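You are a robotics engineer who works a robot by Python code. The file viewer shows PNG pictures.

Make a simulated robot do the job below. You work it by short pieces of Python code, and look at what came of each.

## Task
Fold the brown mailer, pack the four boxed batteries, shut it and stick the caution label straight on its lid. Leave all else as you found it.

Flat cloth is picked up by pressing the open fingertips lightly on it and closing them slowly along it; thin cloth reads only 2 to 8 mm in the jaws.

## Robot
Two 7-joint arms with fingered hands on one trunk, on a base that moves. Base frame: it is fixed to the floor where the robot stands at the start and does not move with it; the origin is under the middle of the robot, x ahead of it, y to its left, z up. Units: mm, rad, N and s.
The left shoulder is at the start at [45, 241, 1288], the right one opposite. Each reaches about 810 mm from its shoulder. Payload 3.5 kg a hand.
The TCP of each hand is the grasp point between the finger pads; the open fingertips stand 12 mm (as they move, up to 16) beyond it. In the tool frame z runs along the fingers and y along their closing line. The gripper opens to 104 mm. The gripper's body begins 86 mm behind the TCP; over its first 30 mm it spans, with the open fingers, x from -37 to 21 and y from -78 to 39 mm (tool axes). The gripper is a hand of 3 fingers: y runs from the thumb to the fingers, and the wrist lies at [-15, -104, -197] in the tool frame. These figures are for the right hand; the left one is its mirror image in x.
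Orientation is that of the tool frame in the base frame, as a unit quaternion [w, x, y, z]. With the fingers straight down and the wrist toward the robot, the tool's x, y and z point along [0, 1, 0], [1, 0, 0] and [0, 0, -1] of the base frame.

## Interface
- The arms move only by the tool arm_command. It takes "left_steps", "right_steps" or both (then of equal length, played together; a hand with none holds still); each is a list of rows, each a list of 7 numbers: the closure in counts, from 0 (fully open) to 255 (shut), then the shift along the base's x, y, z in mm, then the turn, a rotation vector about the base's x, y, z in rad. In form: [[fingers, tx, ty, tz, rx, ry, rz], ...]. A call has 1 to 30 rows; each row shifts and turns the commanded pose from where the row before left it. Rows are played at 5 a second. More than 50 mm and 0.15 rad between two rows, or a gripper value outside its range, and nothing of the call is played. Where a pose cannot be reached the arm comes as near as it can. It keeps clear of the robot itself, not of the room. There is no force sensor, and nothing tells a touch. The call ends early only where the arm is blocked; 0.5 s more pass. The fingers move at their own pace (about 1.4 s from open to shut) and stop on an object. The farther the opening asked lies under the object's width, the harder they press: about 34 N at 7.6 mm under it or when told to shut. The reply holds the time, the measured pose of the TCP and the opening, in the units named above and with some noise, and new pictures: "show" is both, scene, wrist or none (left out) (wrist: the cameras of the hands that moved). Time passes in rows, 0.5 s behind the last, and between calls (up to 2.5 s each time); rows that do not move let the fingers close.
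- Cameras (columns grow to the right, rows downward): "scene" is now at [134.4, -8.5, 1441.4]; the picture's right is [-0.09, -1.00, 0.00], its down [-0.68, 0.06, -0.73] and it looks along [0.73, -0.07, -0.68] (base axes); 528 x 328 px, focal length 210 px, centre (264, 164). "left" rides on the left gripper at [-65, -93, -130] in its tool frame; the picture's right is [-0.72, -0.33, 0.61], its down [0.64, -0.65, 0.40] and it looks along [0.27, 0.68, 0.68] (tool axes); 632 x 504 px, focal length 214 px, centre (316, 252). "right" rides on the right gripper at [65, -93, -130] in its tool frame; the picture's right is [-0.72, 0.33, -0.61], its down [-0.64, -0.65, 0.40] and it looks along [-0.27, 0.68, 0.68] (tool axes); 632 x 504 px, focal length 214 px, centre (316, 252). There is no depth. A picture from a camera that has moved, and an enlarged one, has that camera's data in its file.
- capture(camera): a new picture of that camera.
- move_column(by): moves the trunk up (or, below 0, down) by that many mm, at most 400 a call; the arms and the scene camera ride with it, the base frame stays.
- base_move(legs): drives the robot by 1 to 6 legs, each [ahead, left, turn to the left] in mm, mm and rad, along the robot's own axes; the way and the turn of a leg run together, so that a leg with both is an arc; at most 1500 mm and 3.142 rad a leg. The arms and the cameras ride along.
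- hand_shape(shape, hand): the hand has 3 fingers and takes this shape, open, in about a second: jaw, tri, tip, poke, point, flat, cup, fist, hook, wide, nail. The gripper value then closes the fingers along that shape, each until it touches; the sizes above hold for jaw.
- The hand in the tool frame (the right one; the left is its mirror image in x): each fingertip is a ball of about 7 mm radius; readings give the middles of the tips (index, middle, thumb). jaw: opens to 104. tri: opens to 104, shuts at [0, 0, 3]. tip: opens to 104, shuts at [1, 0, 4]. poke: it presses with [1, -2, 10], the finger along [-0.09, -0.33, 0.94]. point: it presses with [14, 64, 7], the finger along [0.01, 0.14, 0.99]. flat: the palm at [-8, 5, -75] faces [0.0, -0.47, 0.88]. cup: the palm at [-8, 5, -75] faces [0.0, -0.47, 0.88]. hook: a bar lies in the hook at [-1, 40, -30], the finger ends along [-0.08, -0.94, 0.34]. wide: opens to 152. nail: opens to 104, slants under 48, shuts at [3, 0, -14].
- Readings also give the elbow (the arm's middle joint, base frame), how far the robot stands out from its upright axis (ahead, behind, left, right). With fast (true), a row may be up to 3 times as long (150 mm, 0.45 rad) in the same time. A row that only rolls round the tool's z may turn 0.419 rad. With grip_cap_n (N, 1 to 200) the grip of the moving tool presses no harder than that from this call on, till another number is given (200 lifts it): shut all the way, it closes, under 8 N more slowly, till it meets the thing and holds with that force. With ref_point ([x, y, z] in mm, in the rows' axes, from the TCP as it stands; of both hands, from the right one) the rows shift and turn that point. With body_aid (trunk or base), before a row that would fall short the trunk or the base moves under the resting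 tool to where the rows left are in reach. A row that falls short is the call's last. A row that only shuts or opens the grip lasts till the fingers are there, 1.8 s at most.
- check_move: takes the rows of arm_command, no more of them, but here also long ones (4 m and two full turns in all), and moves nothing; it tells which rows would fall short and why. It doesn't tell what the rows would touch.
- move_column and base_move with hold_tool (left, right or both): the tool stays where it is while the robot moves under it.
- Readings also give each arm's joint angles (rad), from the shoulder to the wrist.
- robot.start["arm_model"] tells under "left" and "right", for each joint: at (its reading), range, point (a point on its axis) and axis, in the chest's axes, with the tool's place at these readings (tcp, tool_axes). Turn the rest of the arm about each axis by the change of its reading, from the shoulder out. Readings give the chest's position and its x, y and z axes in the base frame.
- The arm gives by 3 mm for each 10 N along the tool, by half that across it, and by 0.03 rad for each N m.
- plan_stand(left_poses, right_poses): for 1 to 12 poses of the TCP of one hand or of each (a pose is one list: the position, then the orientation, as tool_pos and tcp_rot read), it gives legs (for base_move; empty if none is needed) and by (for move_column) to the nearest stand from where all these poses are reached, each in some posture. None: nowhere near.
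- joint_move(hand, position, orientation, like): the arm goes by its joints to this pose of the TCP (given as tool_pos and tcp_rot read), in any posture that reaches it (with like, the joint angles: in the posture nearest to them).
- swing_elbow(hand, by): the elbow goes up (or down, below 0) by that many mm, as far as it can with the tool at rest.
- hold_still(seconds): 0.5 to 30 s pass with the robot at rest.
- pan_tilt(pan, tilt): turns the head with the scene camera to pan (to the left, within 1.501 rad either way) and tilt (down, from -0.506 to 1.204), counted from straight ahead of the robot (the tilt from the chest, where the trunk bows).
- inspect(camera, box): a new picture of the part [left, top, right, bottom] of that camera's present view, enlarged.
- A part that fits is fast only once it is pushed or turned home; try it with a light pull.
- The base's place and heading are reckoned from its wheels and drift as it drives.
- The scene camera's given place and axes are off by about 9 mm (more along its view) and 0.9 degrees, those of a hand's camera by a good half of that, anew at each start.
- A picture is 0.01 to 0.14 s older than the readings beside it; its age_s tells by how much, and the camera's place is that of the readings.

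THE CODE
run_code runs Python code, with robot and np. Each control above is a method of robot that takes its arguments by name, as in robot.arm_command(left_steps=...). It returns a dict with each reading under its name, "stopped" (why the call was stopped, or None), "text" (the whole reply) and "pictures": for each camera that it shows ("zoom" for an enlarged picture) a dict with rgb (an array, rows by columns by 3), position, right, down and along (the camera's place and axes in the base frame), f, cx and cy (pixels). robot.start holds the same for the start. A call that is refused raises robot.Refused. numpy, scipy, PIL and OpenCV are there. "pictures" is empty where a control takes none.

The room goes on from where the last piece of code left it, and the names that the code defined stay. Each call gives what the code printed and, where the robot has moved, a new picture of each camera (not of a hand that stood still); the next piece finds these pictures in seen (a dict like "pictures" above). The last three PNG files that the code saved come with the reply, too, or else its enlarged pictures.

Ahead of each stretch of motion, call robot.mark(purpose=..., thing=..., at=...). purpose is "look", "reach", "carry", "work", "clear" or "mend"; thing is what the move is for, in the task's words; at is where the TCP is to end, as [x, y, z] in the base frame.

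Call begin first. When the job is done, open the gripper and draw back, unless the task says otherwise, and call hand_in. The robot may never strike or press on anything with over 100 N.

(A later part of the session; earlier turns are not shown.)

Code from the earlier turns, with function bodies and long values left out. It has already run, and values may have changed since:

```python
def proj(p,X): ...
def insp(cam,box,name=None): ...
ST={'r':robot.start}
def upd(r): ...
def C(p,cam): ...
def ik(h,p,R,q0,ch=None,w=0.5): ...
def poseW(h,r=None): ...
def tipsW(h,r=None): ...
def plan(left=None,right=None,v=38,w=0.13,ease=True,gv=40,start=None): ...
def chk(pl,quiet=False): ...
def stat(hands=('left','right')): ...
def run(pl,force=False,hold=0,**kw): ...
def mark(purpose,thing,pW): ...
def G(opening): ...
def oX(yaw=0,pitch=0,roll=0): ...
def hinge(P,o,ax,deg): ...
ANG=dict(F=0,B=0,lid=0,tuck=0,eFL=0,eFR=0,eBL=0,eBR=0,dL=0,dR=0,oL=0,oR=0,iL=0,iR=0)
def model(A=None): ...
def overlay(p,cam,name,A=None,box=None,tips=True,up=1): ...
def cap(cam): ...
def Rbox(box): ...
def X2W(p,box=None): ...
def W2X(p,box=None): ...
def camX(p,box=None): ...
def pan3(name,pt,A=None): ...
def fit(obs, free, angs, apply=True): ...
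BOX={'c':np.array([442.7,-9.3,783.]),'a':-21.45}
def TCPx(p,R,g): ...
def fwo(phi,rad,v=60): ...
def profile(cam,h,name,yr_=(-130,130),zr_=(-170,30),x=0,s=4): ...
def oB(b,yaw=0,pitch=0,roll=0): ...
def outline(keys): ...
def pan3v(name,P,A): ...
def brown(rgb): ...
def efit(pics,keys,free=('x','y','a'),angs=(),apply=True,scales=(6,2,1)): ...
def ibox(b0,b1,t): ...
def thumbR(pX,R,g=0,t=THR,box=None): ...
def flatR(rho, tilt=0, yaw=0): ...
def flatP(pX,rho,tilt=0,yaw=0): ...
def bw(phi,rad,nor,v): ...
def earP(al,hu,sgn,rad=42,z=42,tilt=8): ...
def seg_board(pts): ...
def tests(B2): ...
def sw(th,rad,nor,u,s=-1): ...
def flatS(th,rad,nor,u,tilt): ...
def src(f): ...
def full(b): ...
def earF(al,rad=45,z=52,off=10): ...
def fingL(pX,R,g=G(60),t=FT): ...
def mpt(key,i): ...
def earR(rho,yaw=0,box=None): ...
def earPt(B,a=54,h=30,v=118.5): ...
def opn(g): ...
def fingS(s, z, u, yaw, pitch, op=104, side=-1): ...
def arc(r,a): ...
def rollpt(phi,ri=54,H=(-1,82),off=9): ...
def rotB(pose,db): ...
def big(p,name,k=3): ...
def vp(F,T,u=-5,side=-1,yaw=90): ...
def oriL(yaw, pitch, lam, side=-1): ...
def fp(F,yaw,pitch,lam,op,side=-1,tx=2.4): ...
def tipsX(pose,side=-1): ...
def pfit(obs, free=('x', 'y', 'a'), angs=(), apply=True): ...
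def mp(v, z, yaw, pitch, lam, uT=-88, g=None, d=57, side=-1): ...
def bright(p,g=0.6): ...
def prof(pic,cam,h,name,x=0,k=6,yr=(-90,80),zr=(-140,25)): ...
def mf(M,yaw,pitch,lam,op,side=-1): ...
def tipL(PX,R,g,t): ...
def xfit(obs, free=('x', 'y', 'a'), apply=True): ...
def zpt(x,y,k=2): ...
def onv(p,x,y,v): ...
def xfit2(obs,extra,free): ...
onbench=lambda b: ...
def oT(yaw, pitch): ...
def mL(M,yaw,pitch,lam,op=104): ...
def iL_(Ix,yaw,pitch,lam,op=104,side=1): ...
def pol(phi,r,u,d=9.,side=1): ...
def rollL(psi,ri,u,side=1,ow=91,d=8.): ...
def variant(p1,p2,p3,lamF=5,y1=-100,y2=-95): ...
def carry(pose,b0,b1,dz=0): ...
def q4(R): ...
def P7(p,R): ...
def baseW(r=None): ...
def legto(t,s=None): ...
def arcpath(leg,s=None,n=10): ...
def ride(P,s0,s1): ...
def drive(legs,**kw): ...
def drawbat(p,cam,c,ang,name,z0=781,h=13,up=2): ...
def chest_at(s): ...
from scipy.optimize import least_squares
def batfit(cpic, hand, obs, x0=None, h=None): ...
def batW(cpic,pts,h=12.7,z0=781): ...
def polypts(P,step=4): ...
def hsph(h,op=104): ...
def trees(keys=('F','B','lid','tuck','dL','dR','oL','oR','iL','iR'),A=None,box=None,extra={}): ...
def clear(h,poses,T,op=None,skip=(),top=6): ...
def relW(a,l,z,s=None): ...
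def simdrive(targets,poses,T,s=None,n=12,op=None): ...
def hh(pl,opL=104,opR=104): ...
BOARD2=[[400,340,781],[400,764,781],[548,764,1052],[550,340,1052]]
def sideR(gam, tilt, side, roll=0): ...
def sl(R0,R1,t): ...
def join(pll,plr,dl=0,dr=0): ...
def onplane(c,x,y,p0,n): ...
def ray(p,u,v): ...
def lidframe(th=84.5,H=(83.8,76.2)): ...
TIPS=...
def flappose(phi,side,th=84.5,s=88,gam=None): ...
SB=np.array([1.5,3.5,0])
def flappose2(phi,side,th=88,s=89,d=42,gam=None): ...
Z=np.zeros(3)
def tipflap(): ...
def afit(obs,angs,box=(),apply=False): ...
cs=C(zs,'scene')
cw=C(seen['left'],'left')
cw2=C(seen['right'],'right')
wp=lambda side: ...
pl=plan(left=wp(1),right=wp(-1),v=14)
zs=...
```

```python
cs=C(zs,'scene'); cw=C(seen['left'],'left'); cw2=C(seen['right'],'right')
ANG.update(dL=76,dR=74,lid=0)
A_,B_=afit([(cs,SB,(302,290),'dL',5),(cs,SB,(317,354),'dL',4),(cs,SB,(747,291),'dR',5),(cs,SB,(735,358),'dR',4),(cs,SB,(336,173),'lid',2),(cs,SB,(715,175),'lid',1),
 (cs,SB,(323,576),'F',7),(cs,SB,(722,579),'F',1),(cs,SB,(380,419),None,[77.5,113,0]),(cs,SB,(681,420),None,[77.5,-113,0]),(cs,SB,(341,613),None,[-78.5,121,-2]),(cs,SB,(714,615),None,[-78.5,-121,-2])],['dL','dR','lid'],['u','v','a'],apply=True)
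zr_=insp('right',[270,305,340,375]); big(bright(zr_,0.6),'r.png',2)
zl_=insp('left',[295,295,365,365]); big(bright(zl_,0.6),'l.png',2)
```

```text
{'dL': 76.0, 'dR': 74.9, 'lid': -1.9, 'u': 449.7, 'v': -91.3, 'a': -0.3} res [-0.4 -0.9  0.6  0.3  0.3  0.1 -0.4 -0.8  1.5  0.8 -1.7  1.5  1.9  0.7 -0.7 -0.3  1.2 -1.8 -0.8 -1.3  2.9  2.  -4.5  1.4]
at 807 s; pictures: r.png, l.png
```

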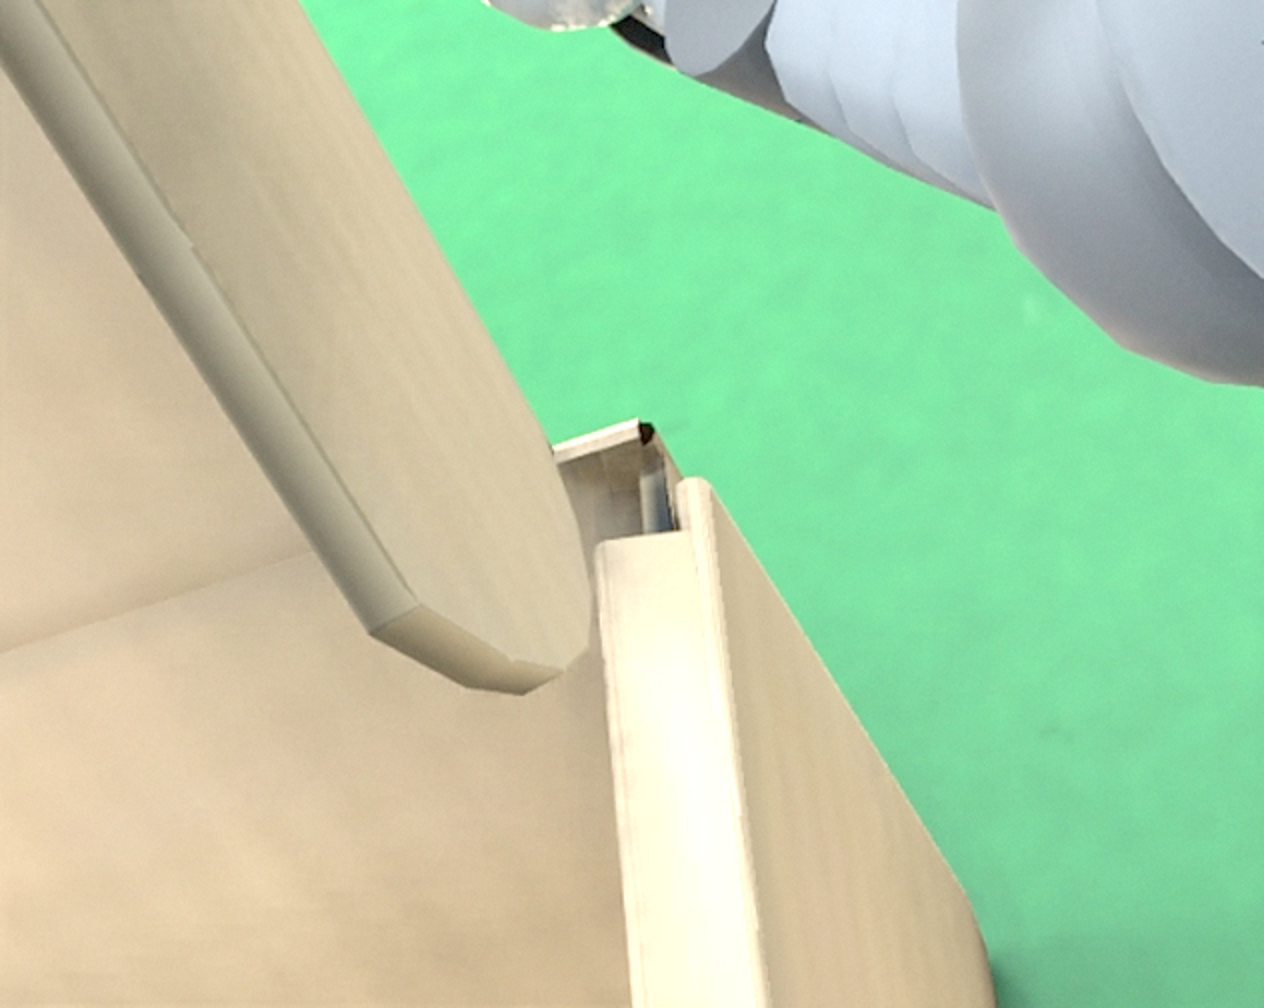

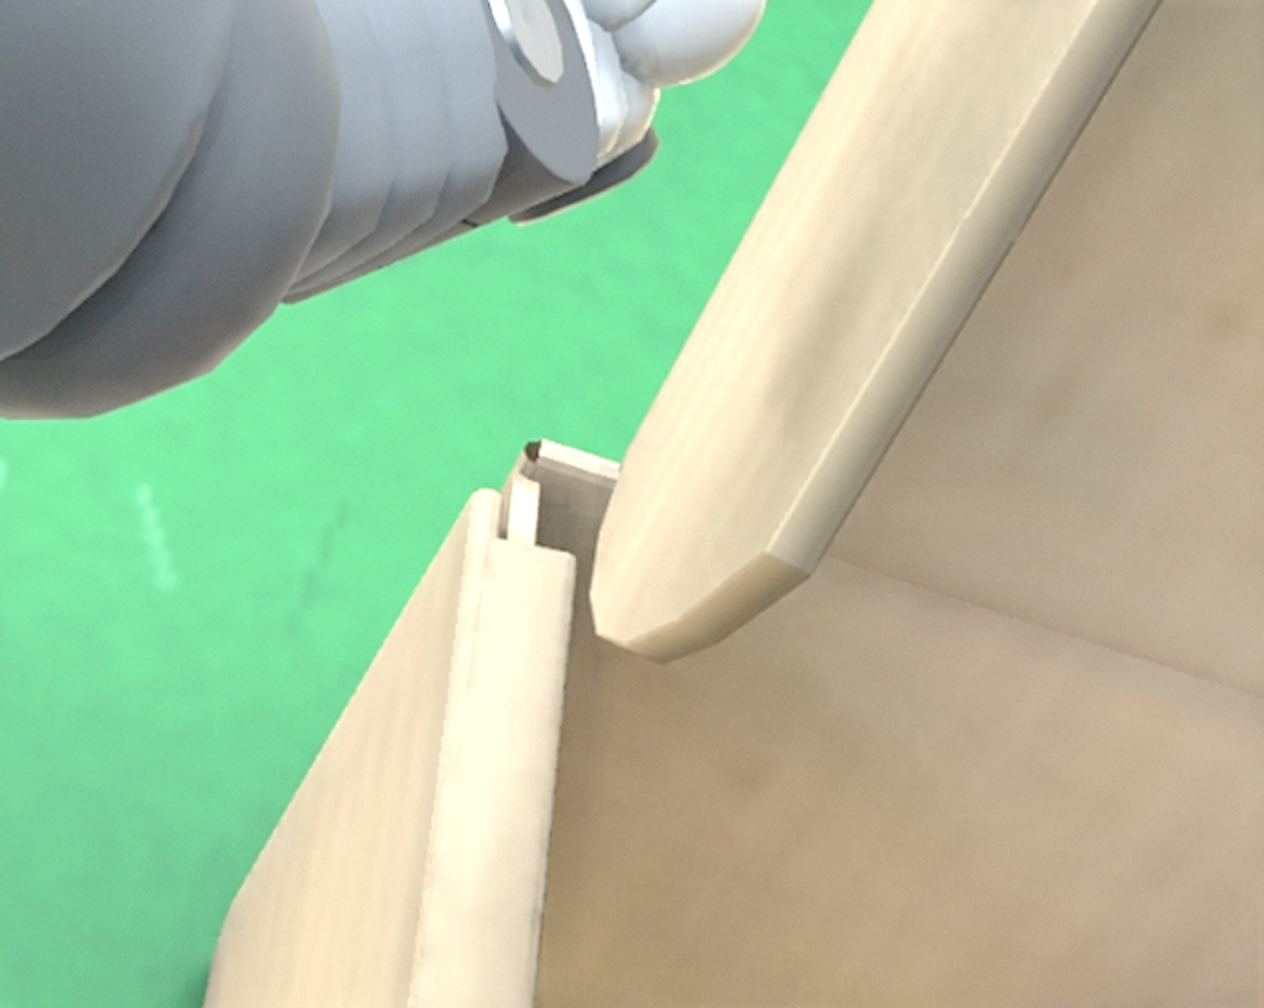

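```python
HM=np.array([85.0,76.0])
def dirv(a): a=np.radians(a); return np.array([np.cos(a),np.sin(a)])
def X3(p2,v=0): return np.array([p2[0],v,p2[1]])
def pinchpose(th,psi,pitch,g,d=57,v=2,H=None):
    H=HM if H is None else H
    P=H+149*dirv(th)+d*dirv(th+psi); R=oX(0,pitch,0)
    return X2W(X3(P,v))-R.apply([0,0,3.5]),R,g
def facepose(th,psi,pitch,op,d=52,v=2,H=None,r=8.0):
    H=HM if H is None else H
    P=H+149*dirv(th)+d*dirv(th+psi)+r*dirv(th+psi-90); R=oX(0,pitch,0)
    return X2W(X3(P,v))-R.apply([0,op/2+7,4]),R,G(op)
RLlid=oX(-55,0,0)
def lidpose(th,s=126,v=8,r=8.0,H=None,R=None):
    H=HM if H is None else H; R=RLlid if R is None else R
    n=Rbox(BOX).apply(X3(dirv(th-90))); P=X2W(X3(H+s*dirv(th),v))
    off=min(np.dot(R.apply(q),n) for q in TIPS[1])
    return P+n*(r-off)-(R.apply([0,0,3.5])-n*np.dot(R.apply([0,0,3.5]),n)),R,255
def Aof(th,psi): 
    A=dict(ANG); A['lid']=th-ANG['B']; A['tuck']=psi; return A
# step 1
R1=oX(0,8,0)
right=[(X2W([62,-165,255]),sl(poseW('right')[1],R1,0.5),G(20)),(X2W([108,-120,305]),sl(poseW('right')[1],R1,0.92),G(50)),pinchpose(82.6,0,8,G(50))]
left=[(X2W([70,185,200]),sl(poseW('left')[1],RLlid,0.5),255),(X2W([120,175,225]),RLlid,255)]
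pl1=plan(left=left,right=right)
T0=trees(extra={'board':BOARD2})
print(len(pl1['left']),clear('right',pl1['right'],T0),clear('left',pl1['left'],T0,op=0),hh(pl1,0,50))
chk(pl1)
qR=np.array(ST['r']['right_joint angles']); qL=np.array(ST['r']['left_joint angles'])
for p,R,g in pl1['right']: qR,e,P=ik('right',p,R,qR)
print('R',qR.round(2),round(e,1),P[3].round(0))
for p,R,g in pl1['left']: qL,e,P=ik('left',p,R,qL)
print('L',qL.round(2),round(e,1),P[3].round(0))
seqR=[pinchpose(84,ps,8+0.68*ps,255) for ps in (20,40,60,80,100)]+[facepose(86,100,60,30),facepose(95,100,40,50)]+[facepose(t,102,30,50) for t in (110,125,140,152,158)]
for p,R,g in seqR:
    qR,e,P=ik('right',p,R,qR); print('R',W2X(p).round(0),qR.round(2),round(e,1),P[3].round(0))
for t in (84,100,120,140,160,180):
    p,R,g=lidpose(t); qL,e,P=ik('left',p,R,qL); print('L',W2X(p).round(0),qL.round(2),round(e,1),P[3].round(0))
```

```text
15 [(15.1, 0, ('tipT', 'dR')), (23.1, 14, ('tipT', 'tuck')), (23.5, 0, ('t1', 'dR')), (23.6, 0, ('tipI', 'dR')), (23.6, 12, ('tipM', 'tuck')), (23.8, 12, ('tipI', 'tuck'))] [(15.5, 0, ('tipT', 'dL')), (22.0, 0, ('tipI', 'dL')), (24.9, 0, ('t1', 'dL')), (28.9, 0, ('tipM', 'dL')), (33.1, 14, ('knuckle', 'tuck')), (33.7, 14, ('f2', 'tuck'))] (104.4, 14, 'knuckle', 'f1')
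check: every row is in reach
left fingertips at the last pose, as now bent (base frame): [[700.0, -368.0, 1007.0], [716.0, -359.0, 1005.0], [706.0, -360.0, 1008.0]]
right fingertips at the last pose, as now bent (base frame): [[730.0, -530.0, 1065.0], [742.0, -545.0, 1063.0], [737.0, -538.0, 1067.0]]
R [ 1.11  0.   -0.93  1.5   0.2  -1.65  0.93] 0.0 [ 302. -324. 1131.]
L [ 1.96  0.56 -2.39  1.32  2.6  -0.52 -0.86] 0.0 [ 296.  278. 1333.]
R [ 85.   2. 283.] [ 1.01  0.09 -1.06  1.76 -0.04 -1.64  1.06] 0.0 [ 284. -348. 1100.]
R [ 67.   2. 274.] [ 0.92  0.16 -1.22  1.88 -0.34 -1.58  1.2 ] 0.0 [ 266. -366. 1077.]
R [ 52.   2. 260.] [ 0.85  0.2  -1.39  1.87 -0.67 -1.54  1.37] 0.0 [ 248. -379. 1059.]
R [ 43.   2. 242.] [ 0.81  0.21 -1.54  1.74 -1.   -1.53  1.59] 0.0 [ 236. -380. 1048.]
R [ 40.   2. 221.] [ 0.79  0.16 -1.67  1.48 -1.26 -1.59  1.84] 0.0 [ 230. -365. 1041.]
R [ 28.   2. 210.] [ 0.79  0.2  -1.6   1.71 -0.99 -1.56  1.64] 0.0 [ 230. -379. 1042.]
R [ -7.   2. 201.] [ 0.77  0.21 -1.49  1.95 -0.63 -1.65  1.41] 0.0 [ 228. -382. 1041.]
R [-44.   2. 183.] [ 0.72  0.2  -1.46  2.03 -0.51 -1.74  1.35] 0.0 [ 218. -378. 1032.]
R [-71.   2. 153.] [ 0.66  0.21 -1.53  2.01 -0.59 -1.74  1.41] 0.0 [ 200. -381. 1020.]
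R [-90.   2. 117.] [ 0.6   0.22 -1.6   1.94 -0.66 -1.71  1.5 ] 0.0 [ 183. -382. 1010.]
R [-98.   2.  86.] [ 0.56  0.22 -1.63  1.85 -0.7  -1.66  1.58] 0.0 [ 173. -382. 1004.]
R [-100.    2.   69.] [ 0.55  0.21 -1.65  1.8  -0.71 -1.63  1.62] 0.0 [ 168. -381. 1002.]
L [111.   8. 204.] [ 1.96  0.12 -2.48  1.27  2.68 -0.3  -0.57] 0.0 [ 330.  154. 1340.]
L [ 75.   8. 206.] [ 2.06  0.12 -2.56  1.48  2.7  -0.17 -0.51] 0.0 [ 322.  155. 1368.]
L [ 32.   8. 195.] [ 2.    0.26 -2.4   1.69  1.44 -0.23  0.62] 0.0 [ 321.  195. 1353.]
L [ -5.   8. 169.] [ 1.84  0.39 -2.23  1.82  1.01 -0.42  0.88] 0.0 [ 322.  229. 1308.]
L [-30.   8. 132.] [ 1.68  0.43 -2.17  1.86  0.78 -0.51  0.99] 0.0 [ 320.  240. 1265.]
L [-41.   8.  88.] [ 1.54  0.43 -2.14  1.81  0.63 -0.52  1.02] 0.0 [ 317.  239. 1224.]
at 810 s; pictures: scene
```

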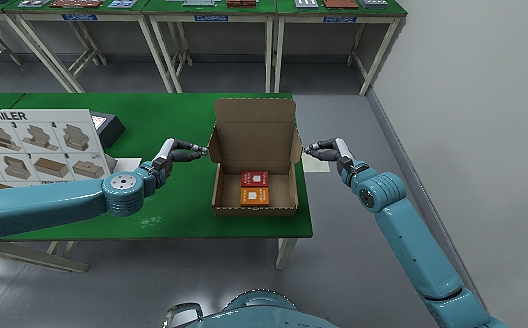

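```python
mark('reach','tuck flap of the lid',right[-1][0])
run(pl1,grip_cap_n=10)
zr_=insp('right',[220,200,400,400]); overlay(bright(zr_,0.7),'right','r.png',up=2)
```

```text
left p [ 570.9   83.6 1009.4] ypr [-55.4   0.2  -0.5] err [0.4 0.4 1.4] rot err [-0.4  0.3 -0.2] open 0.0 tips [[-6.4, -2.9, 2.0], [11.9, 5.6, 5.9], [4.5, -2.8, 1.6]] q [ 1.8   0.65 -2.07  1.3   2.21 -0.65 -0.64] elbow [ 289.  300. 1299.]
right p [ 560.9  -90.5 1066.4] ypr [-0.6  7.9 -0.1] err [ 0.2 -0.6 -0.4] rot err [-0.1  0.1 -0.3] open 49.0 tips [[6.3, 32.0, 4.3], [-10.8, 31.9, 4.2], [-1.6, -31.7, 2.8]] q [ 1.16  0.04 -1.    1.5   0.27 -1.63  1.  ] elbow [ 309. -334. 1147.]
at 816 s; pictures: scene, right, left, r.png
```

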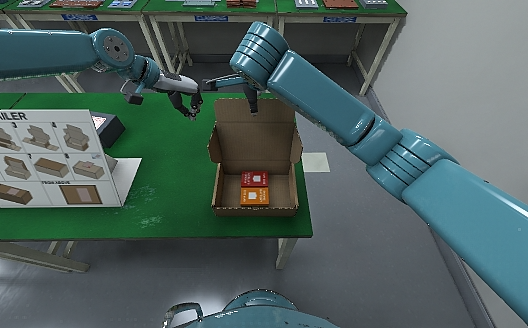

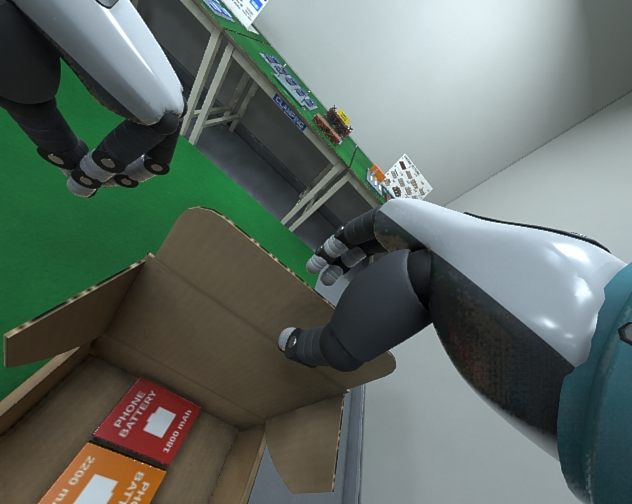

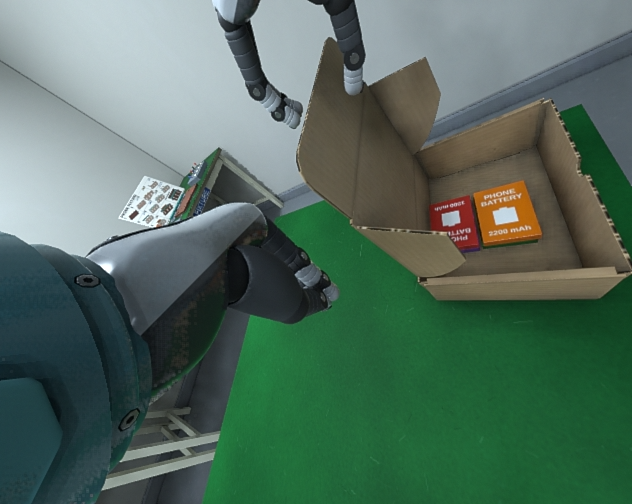

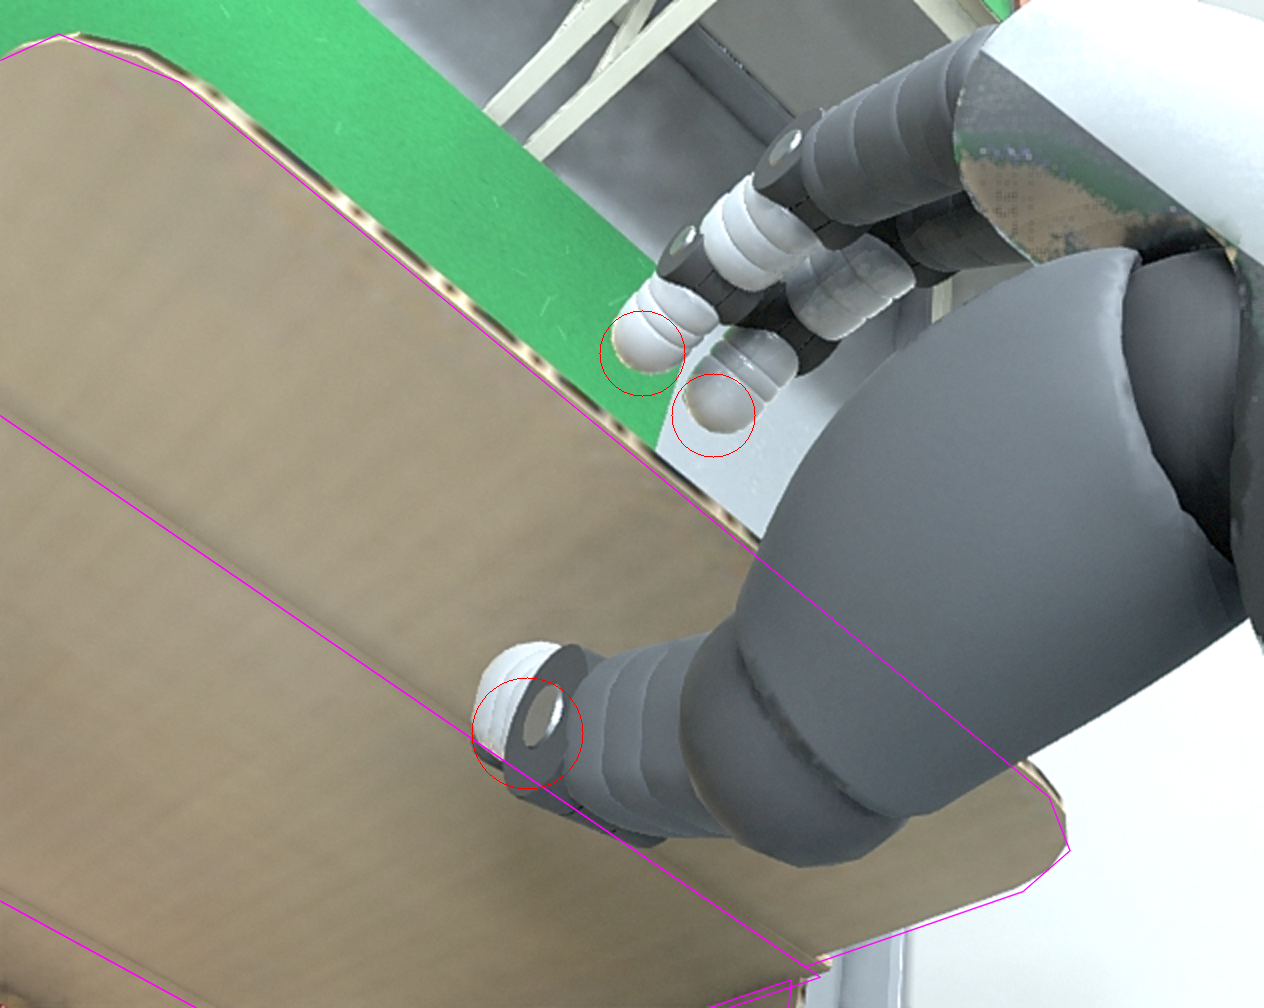

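```python
p0,R0,_=pinchpose(82.6,0,8,255)
pl=plan(right=[(p0,R0,255)]); run(pl,hold=2,grip_cap_n=10)
mark('work','tuck flap of the lid',pinchpose(85,100,76,255)[0])
pl=plan(right=[pinchpose(82.6+ps*0.024,ps,8+0.68*ps,255) for ps in (10,20,35,50)],v=14,w=0.12)
print(len(pl['right']))
if chk(pl,quiet=True):
    run(pl,grip_cap_n=10)
    ANG['lid']=83.8-ANG['B']; ANG['tuck']=50
    pl_=cap('left'); overlay(bright(pl_,0.7),'left','l.png',up=2)
```

```text
right p [ 560.9  -90.5 1066.5] ypr [-0.3 -0.1  0. ] err [ 0.2 -0.6 -0.3] rot err [ 0.   0.1 -0.3] open 5.8 tips [[4.9, 6.0, 3.1], [-11.5, 6.8, 2.1], [-0.1, -7.8, 2.1]] q [ 1.16  0.04 -1.    1.5   0.27 -1.63  1.  ] elbow [ 309. -334. 1147.]
8
right p [ 506.5  -89.2 1059. ] ypr [-0.1 42.6  0.3] err [-2.1  0.3  8.5] rot err [ 0.3 -0.6  0.2] open 5.2 tips [[6.1, 9.9, 3.7], [-11.1, 9.9, 4.3], [-0.4, -3.2, 0.2]] q [ 0.92  0.21 -1.43  1.88 -0.65 -1.56  1.41] elbow [ 264. -380. 1073.]
at 826 s; pictures: scene, right, l.png
```

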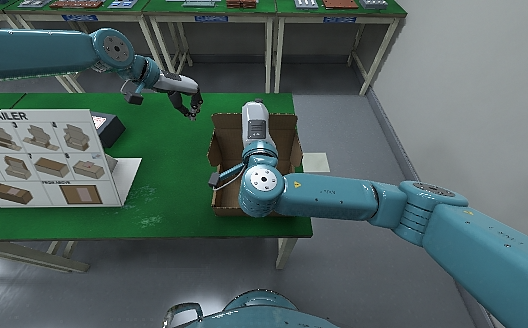

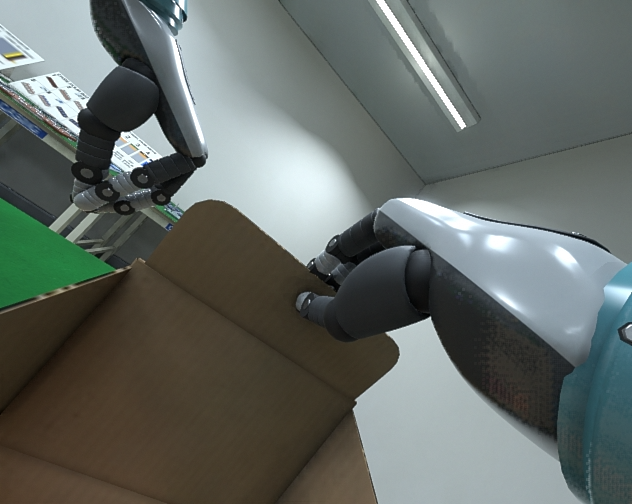

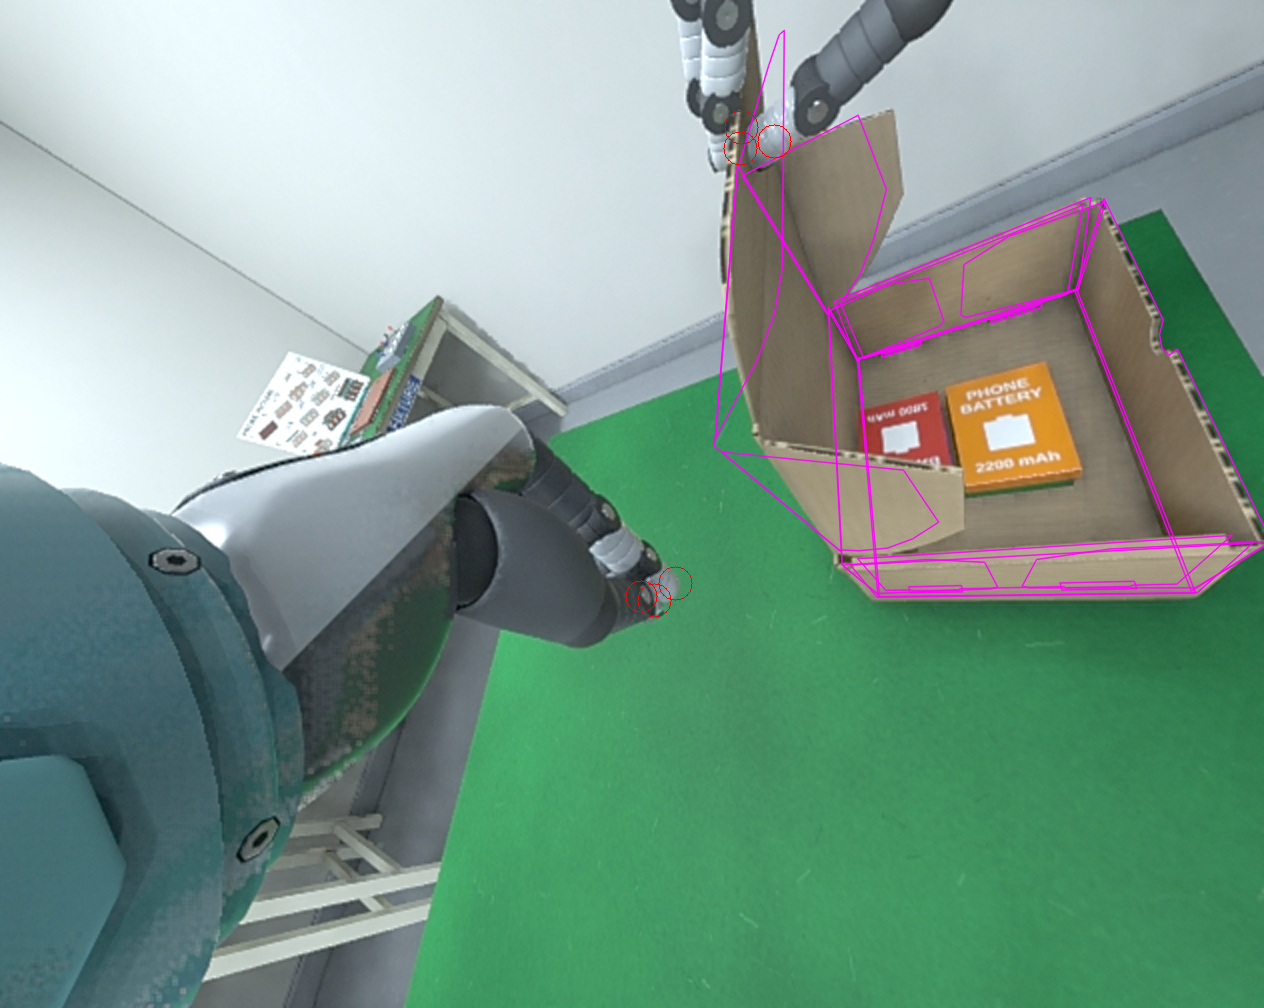

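```python
print(ST['r']['text'][:900])
zl_=insp('left',[310,0,500,300]); big(bright(zl_,0.7),'l.png',2)
zl2_=insp('left',[385,215,495,300]); big(bright(zl2_,0.7),'z1.png',2)
zr_=insp('right',[250,215,400,350]); big(bright(zr_,0.6),'r.png',2)
```

```text
time_s: 825.4
left_tool_pos: [704.2, -363.9, 1009.7]
left_tcp_rot: [0.003, 0.916, 0.402, -0.003]
left_opening: 0.0
left_shape: jaw
left_fingertips: [[-6.6, -1.6, 3.2], [11.9, 5.6, 5.9], [4.5, -2.8, 1.6]]
left_joint angles: [1.803, 0.651, -2.073, 1.302, 2.213, -0.644, -0.639]
left_elbow: [381.5, -214.7, 1298.8]
right_tool_pos: [680.3, -545.9, 1059.0]
right_tcp_rot: [0.264, 0.567, 0.704, 0.336]
right_opening: 5.2
right_shape: jaw
right_fingertips: [[6.1, 9.9, 3.7], [-11.1, 9.9, 4.3], [-0.4, -3.2, 0.2]]
right_joint angles: [0.922, 0.211, -1.426, 1.878, -0.646, -1.56, 1.41]
right_elbow: [508.5, -883.2, 1073.2]
right joints allow a turn about the tool's z of: [1.222, -2.094]
trunk travel left (down, up): [-367.0, 387.0]
robot x, y, heading: [175.8, -676.9, 0.219]
stands out: [627.0, 240.0, 479.0, 332.0]
chest position: [202.0, -670.5, 1274.1]
chest axes: [[0.9727, 0.2182, -0.0787], [-0.2188,
at 831 s; pictures: l.png, z1.png, r.png
```

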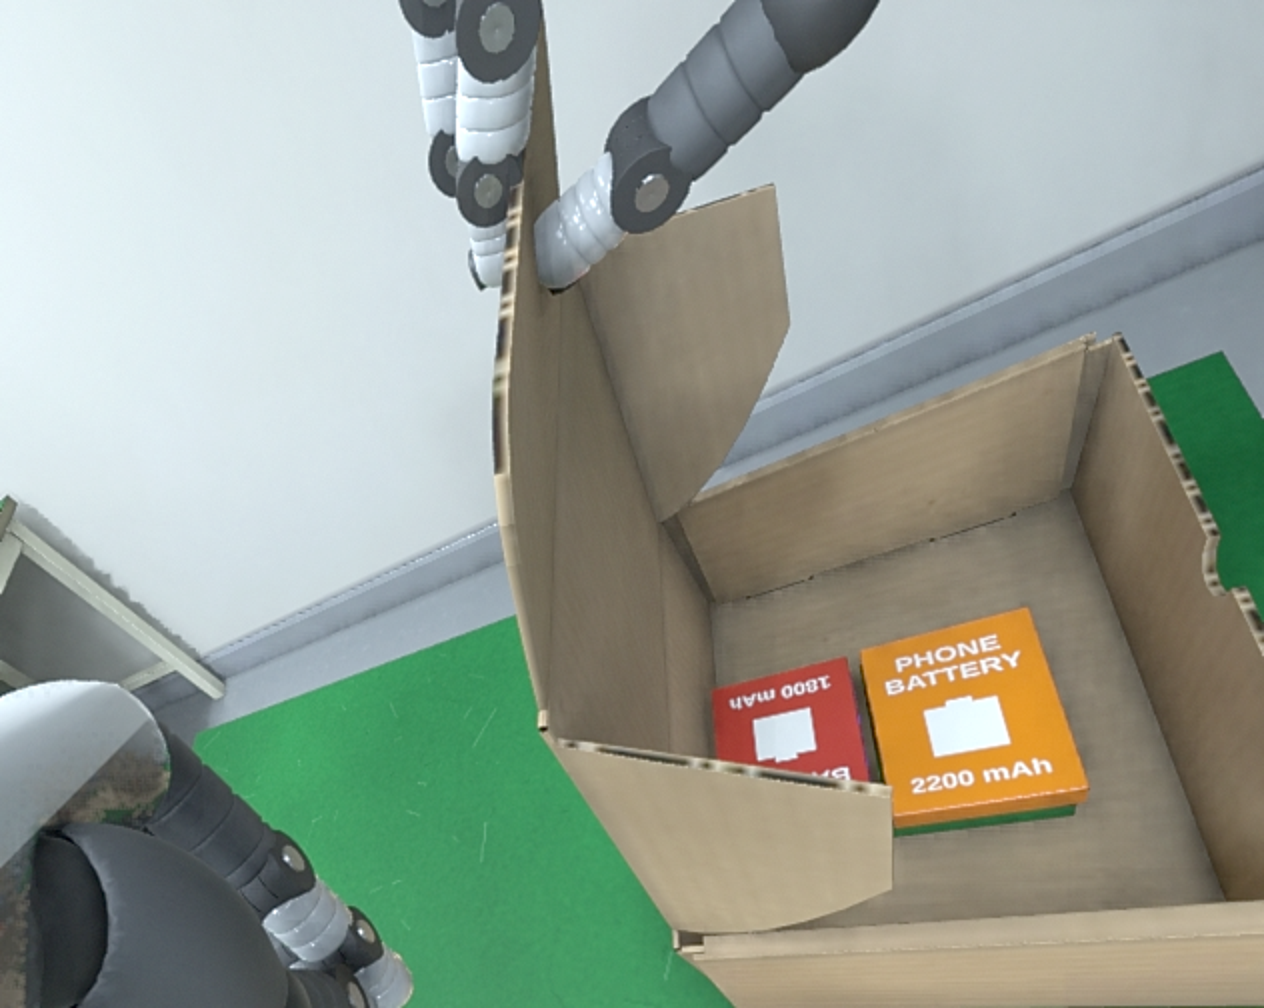

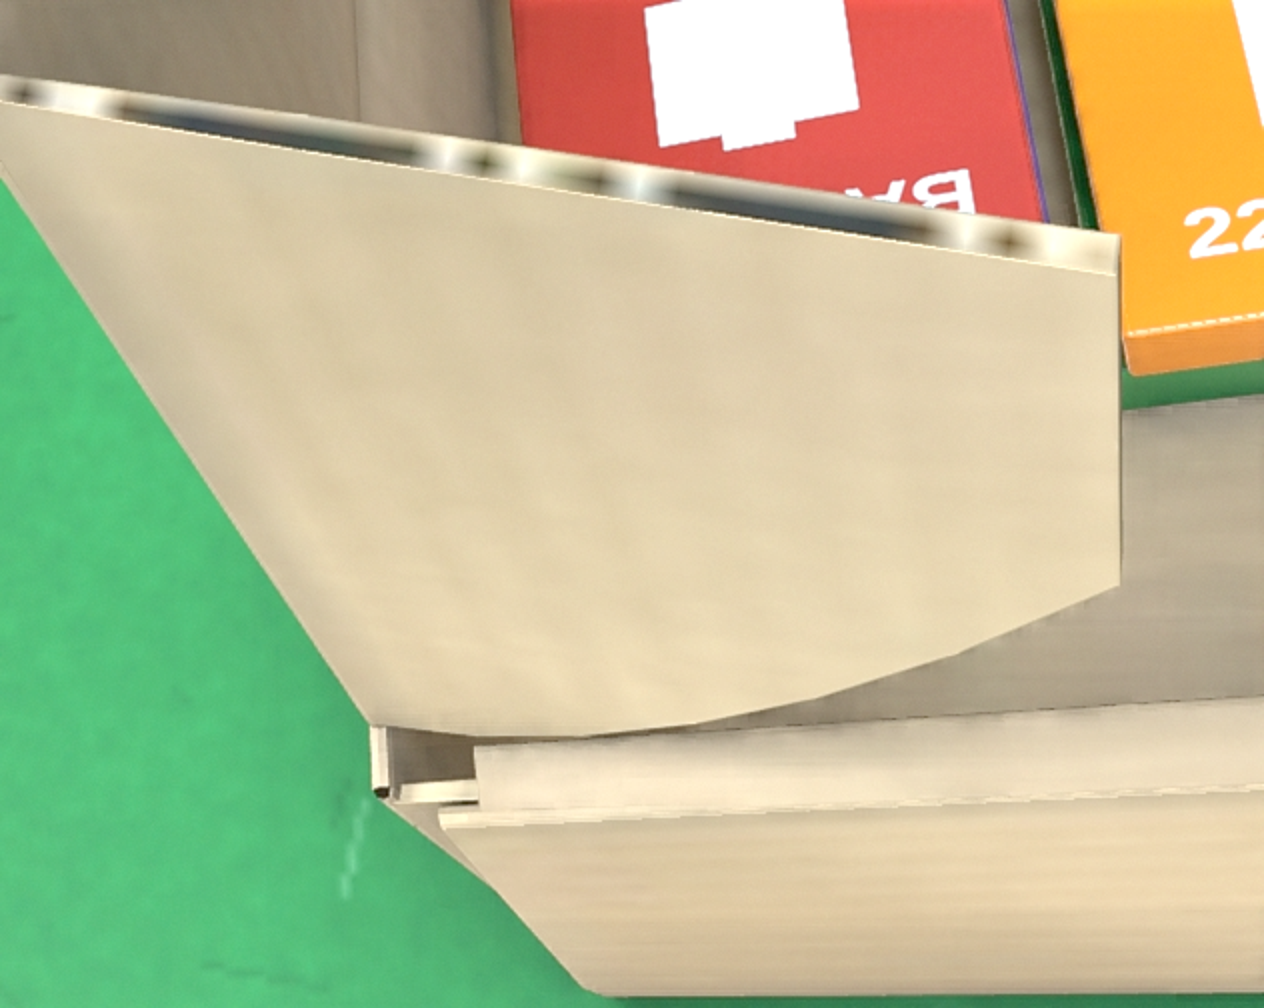

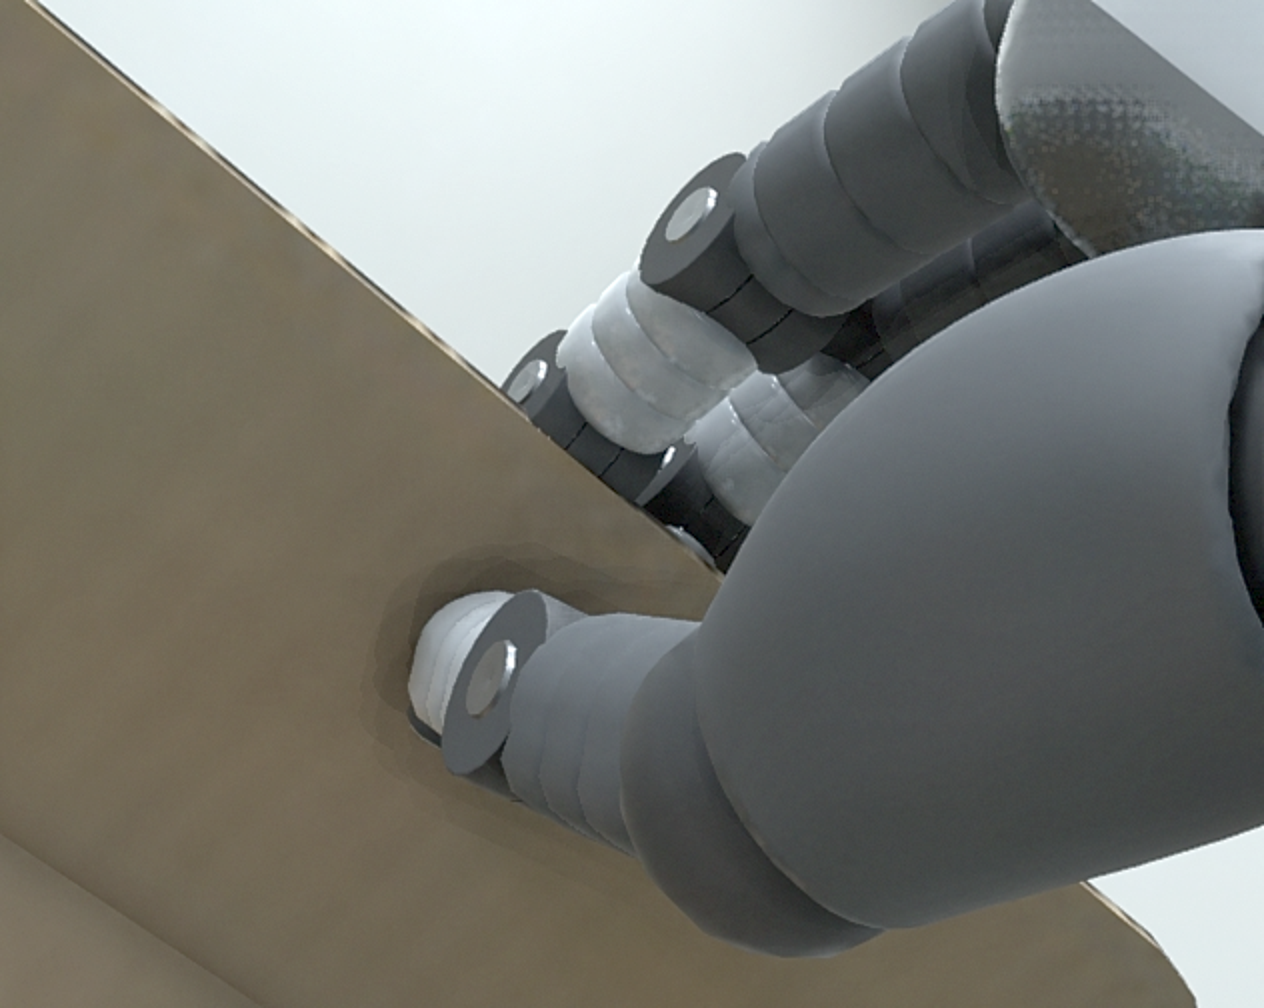

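```python
cl_=C(zl_,'left'); cw2=C(seen['right'],'right'); csf=C(seen['scene'],'scene')
A_,B_=afit([(cl_,Z,(546,730),'lid',2),(cl_,Z,(891,790),'dL',5),(cl_,Z,(891,888),'dL',4),(cl_,Z,(774,185),'dR',5),(cl_,Z,(790,324),'dR',4),(cl_,Z,(501,470),'tuck',5),(cl_,Z,(508,524),'tuck',6),(cl_,Z,(677,945),'B',2),(cl_,Z,(1120,335),'F',1),(cl_,Z,(1072,490),None,[-77.5,-113,0]),(cl_,Z,(713,602),None,[77.5,-113,0]),
 (cw2,Z,(2*137,2*260),'lid',2),(cw2,Z,(2*356,2*402),'lid',1)],['dL','dR','lid','tuck','B'],['u','v'])
print(W2X(poseW('right')[0]), [W2X(t).round(1) for t in tipsW('right')])
r=robot.hold_still(seconds=0.5); upd(r); stat(('right',))
```

```text
{'dL': 74.3, 'dR': 76.0, 'lid': 8.3, 'tuck': 11.7, 'B': 84.6, 'u': 451.2, 'v': -93.6} res [ 1.  -2.9 -1.1  0.8 -0.4 -1.  -0.2 -0.   0.1  0.1 -0.2 -1.   1.   5.2  1.7 -1.2 -1.6 -2.5  3.6  2.  -3.1  4.6  1.3  3.  -3.4  3. ]
[ 56.83    2.315 276.   ] [array([ 66. ,   8.4, 281.4]), array([ 66.4,  -8.8, 280.8]), array([ 55. ,   1.9, 273.4])]
right p [ 505.8  -89.1 1058.9] ypr [ 0.  42.3  0.2] err [-2.8  0.5  8.4] rot err [ 0.2 -0.3  0.3] open 5.5 tips [[6.3, 7.8, 3.7], [-12.2, 9.4, 2.6], [0.0, -5.3, 1.3]] q [ 0.92  0.21 -1.42  1.88 -0.64 -1.56  1.41] elbow [ 260. -381. 1073.]
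at 834 s; pictures: scene
```

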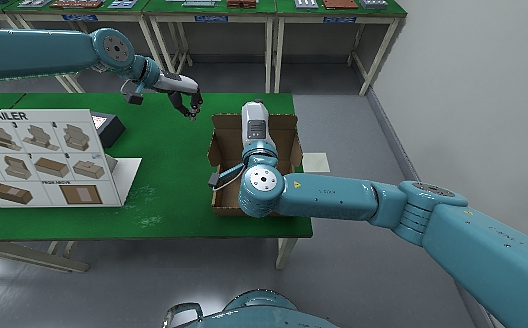

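```python
pl=plan(right=[pinchpose(83.8,50,58,255)],v=14,w=0.09)
print(len(pl['right']))
if chk(pl,quiet=True):
    run(pl,grip_cap_n=10)
    zl_=insp('left',[310,0,500,300]); big(bright(zl_,0.7),'l.png',2)
```

```text
5
right p [ 506.5  -89.1 1053.5] ypr [ 0.2 58.2  0.2] err [-1.7  0.4  3.8] rot err [ 0.2 -0.2  0.5] open 5.5 tips [[5.7, 8.0, 3.6], [-12.2, 9.4, 2.6], [-0.9, -5.8, 0.9]] q [ 0.89  0.21 -1.56  1.74 -0.99 -1.54  1.61] elbow [ 250. -380. 1065.]
at 840 s; pictures: scene, right, l.png
```

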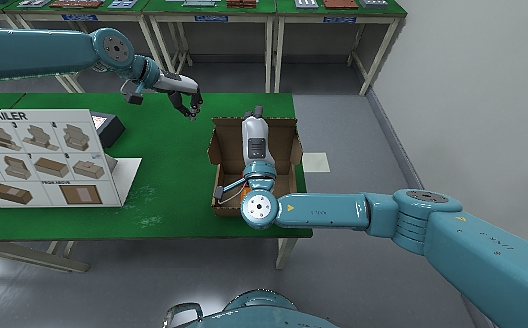

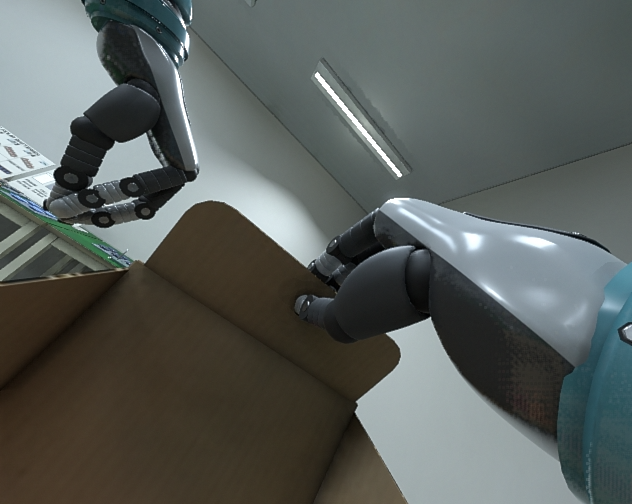

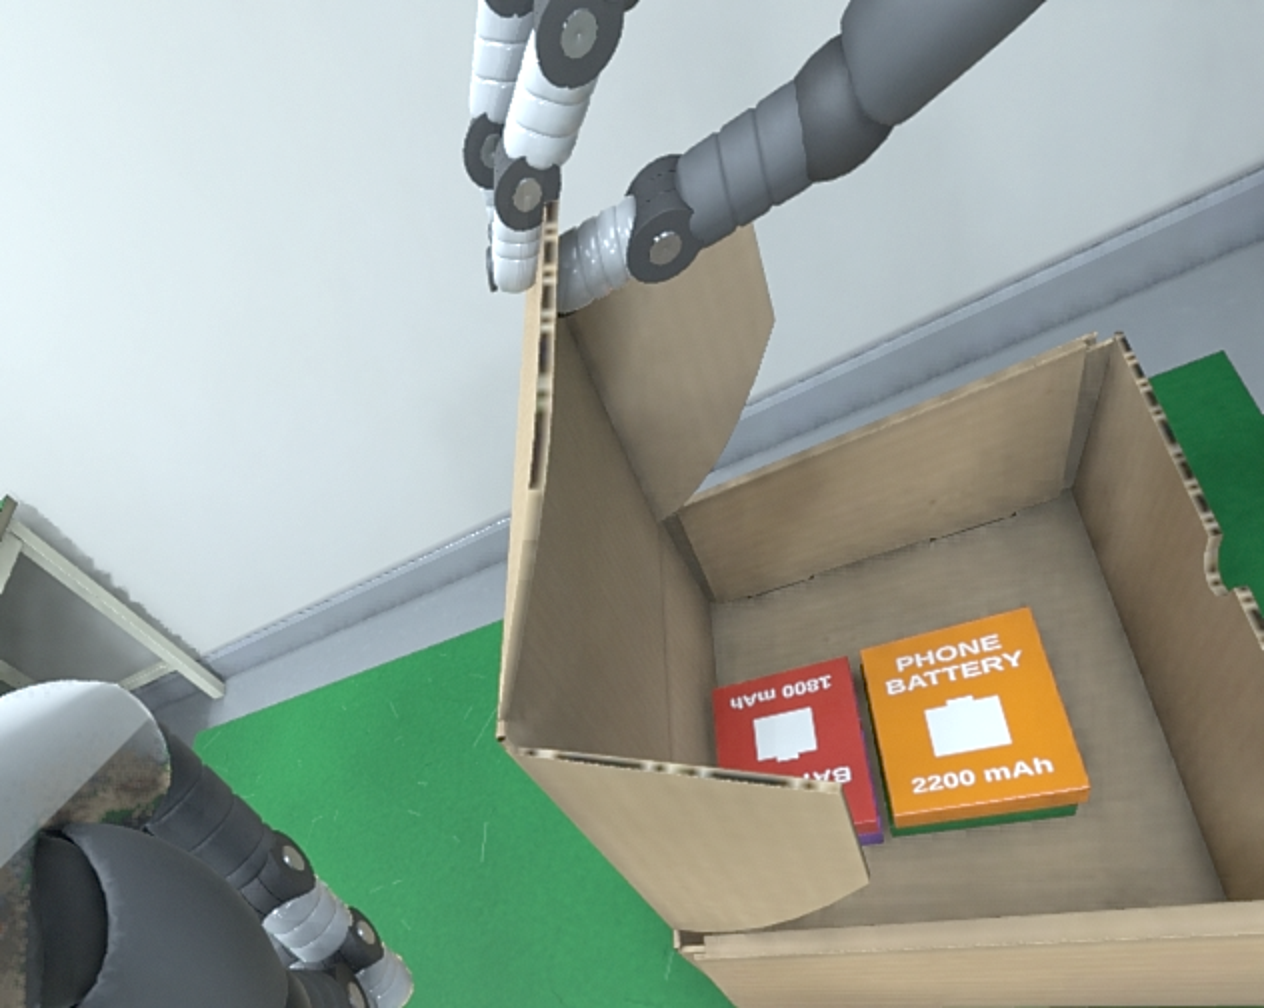

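```python
pl=plan(right=[pinchpose(83,58,70,255,d=55),pinchpose(82,72,80,255,d=55)],v=10,w=0.1)
print(len(pl['right']))
if chk(pl,quiet=True):
    run(pl,grip_cap_n=15)
    zl_=insp('left',[310,0,500,300]); big(bright(zl_,0.7),'l.png',2)
```

```text
5
right p [ 499.5  -88.6 1032.6] ypr [-0.2 80.1  0.3] err [-3.   1.   1.8] rot err [ 0.3 -0.1  0.1] open 4.3 tips [[4.9, 6.3, 4.2], [-12.3, 6.9, 2.7], [0.1, -7.6, 1.5]] q [ 0.84  0.11 -1.71  1.32 -1.39 -1.66  1.96] elbow [ 241. -348. 1049.]
at 845 s; pictures: scene, right, l.png
```

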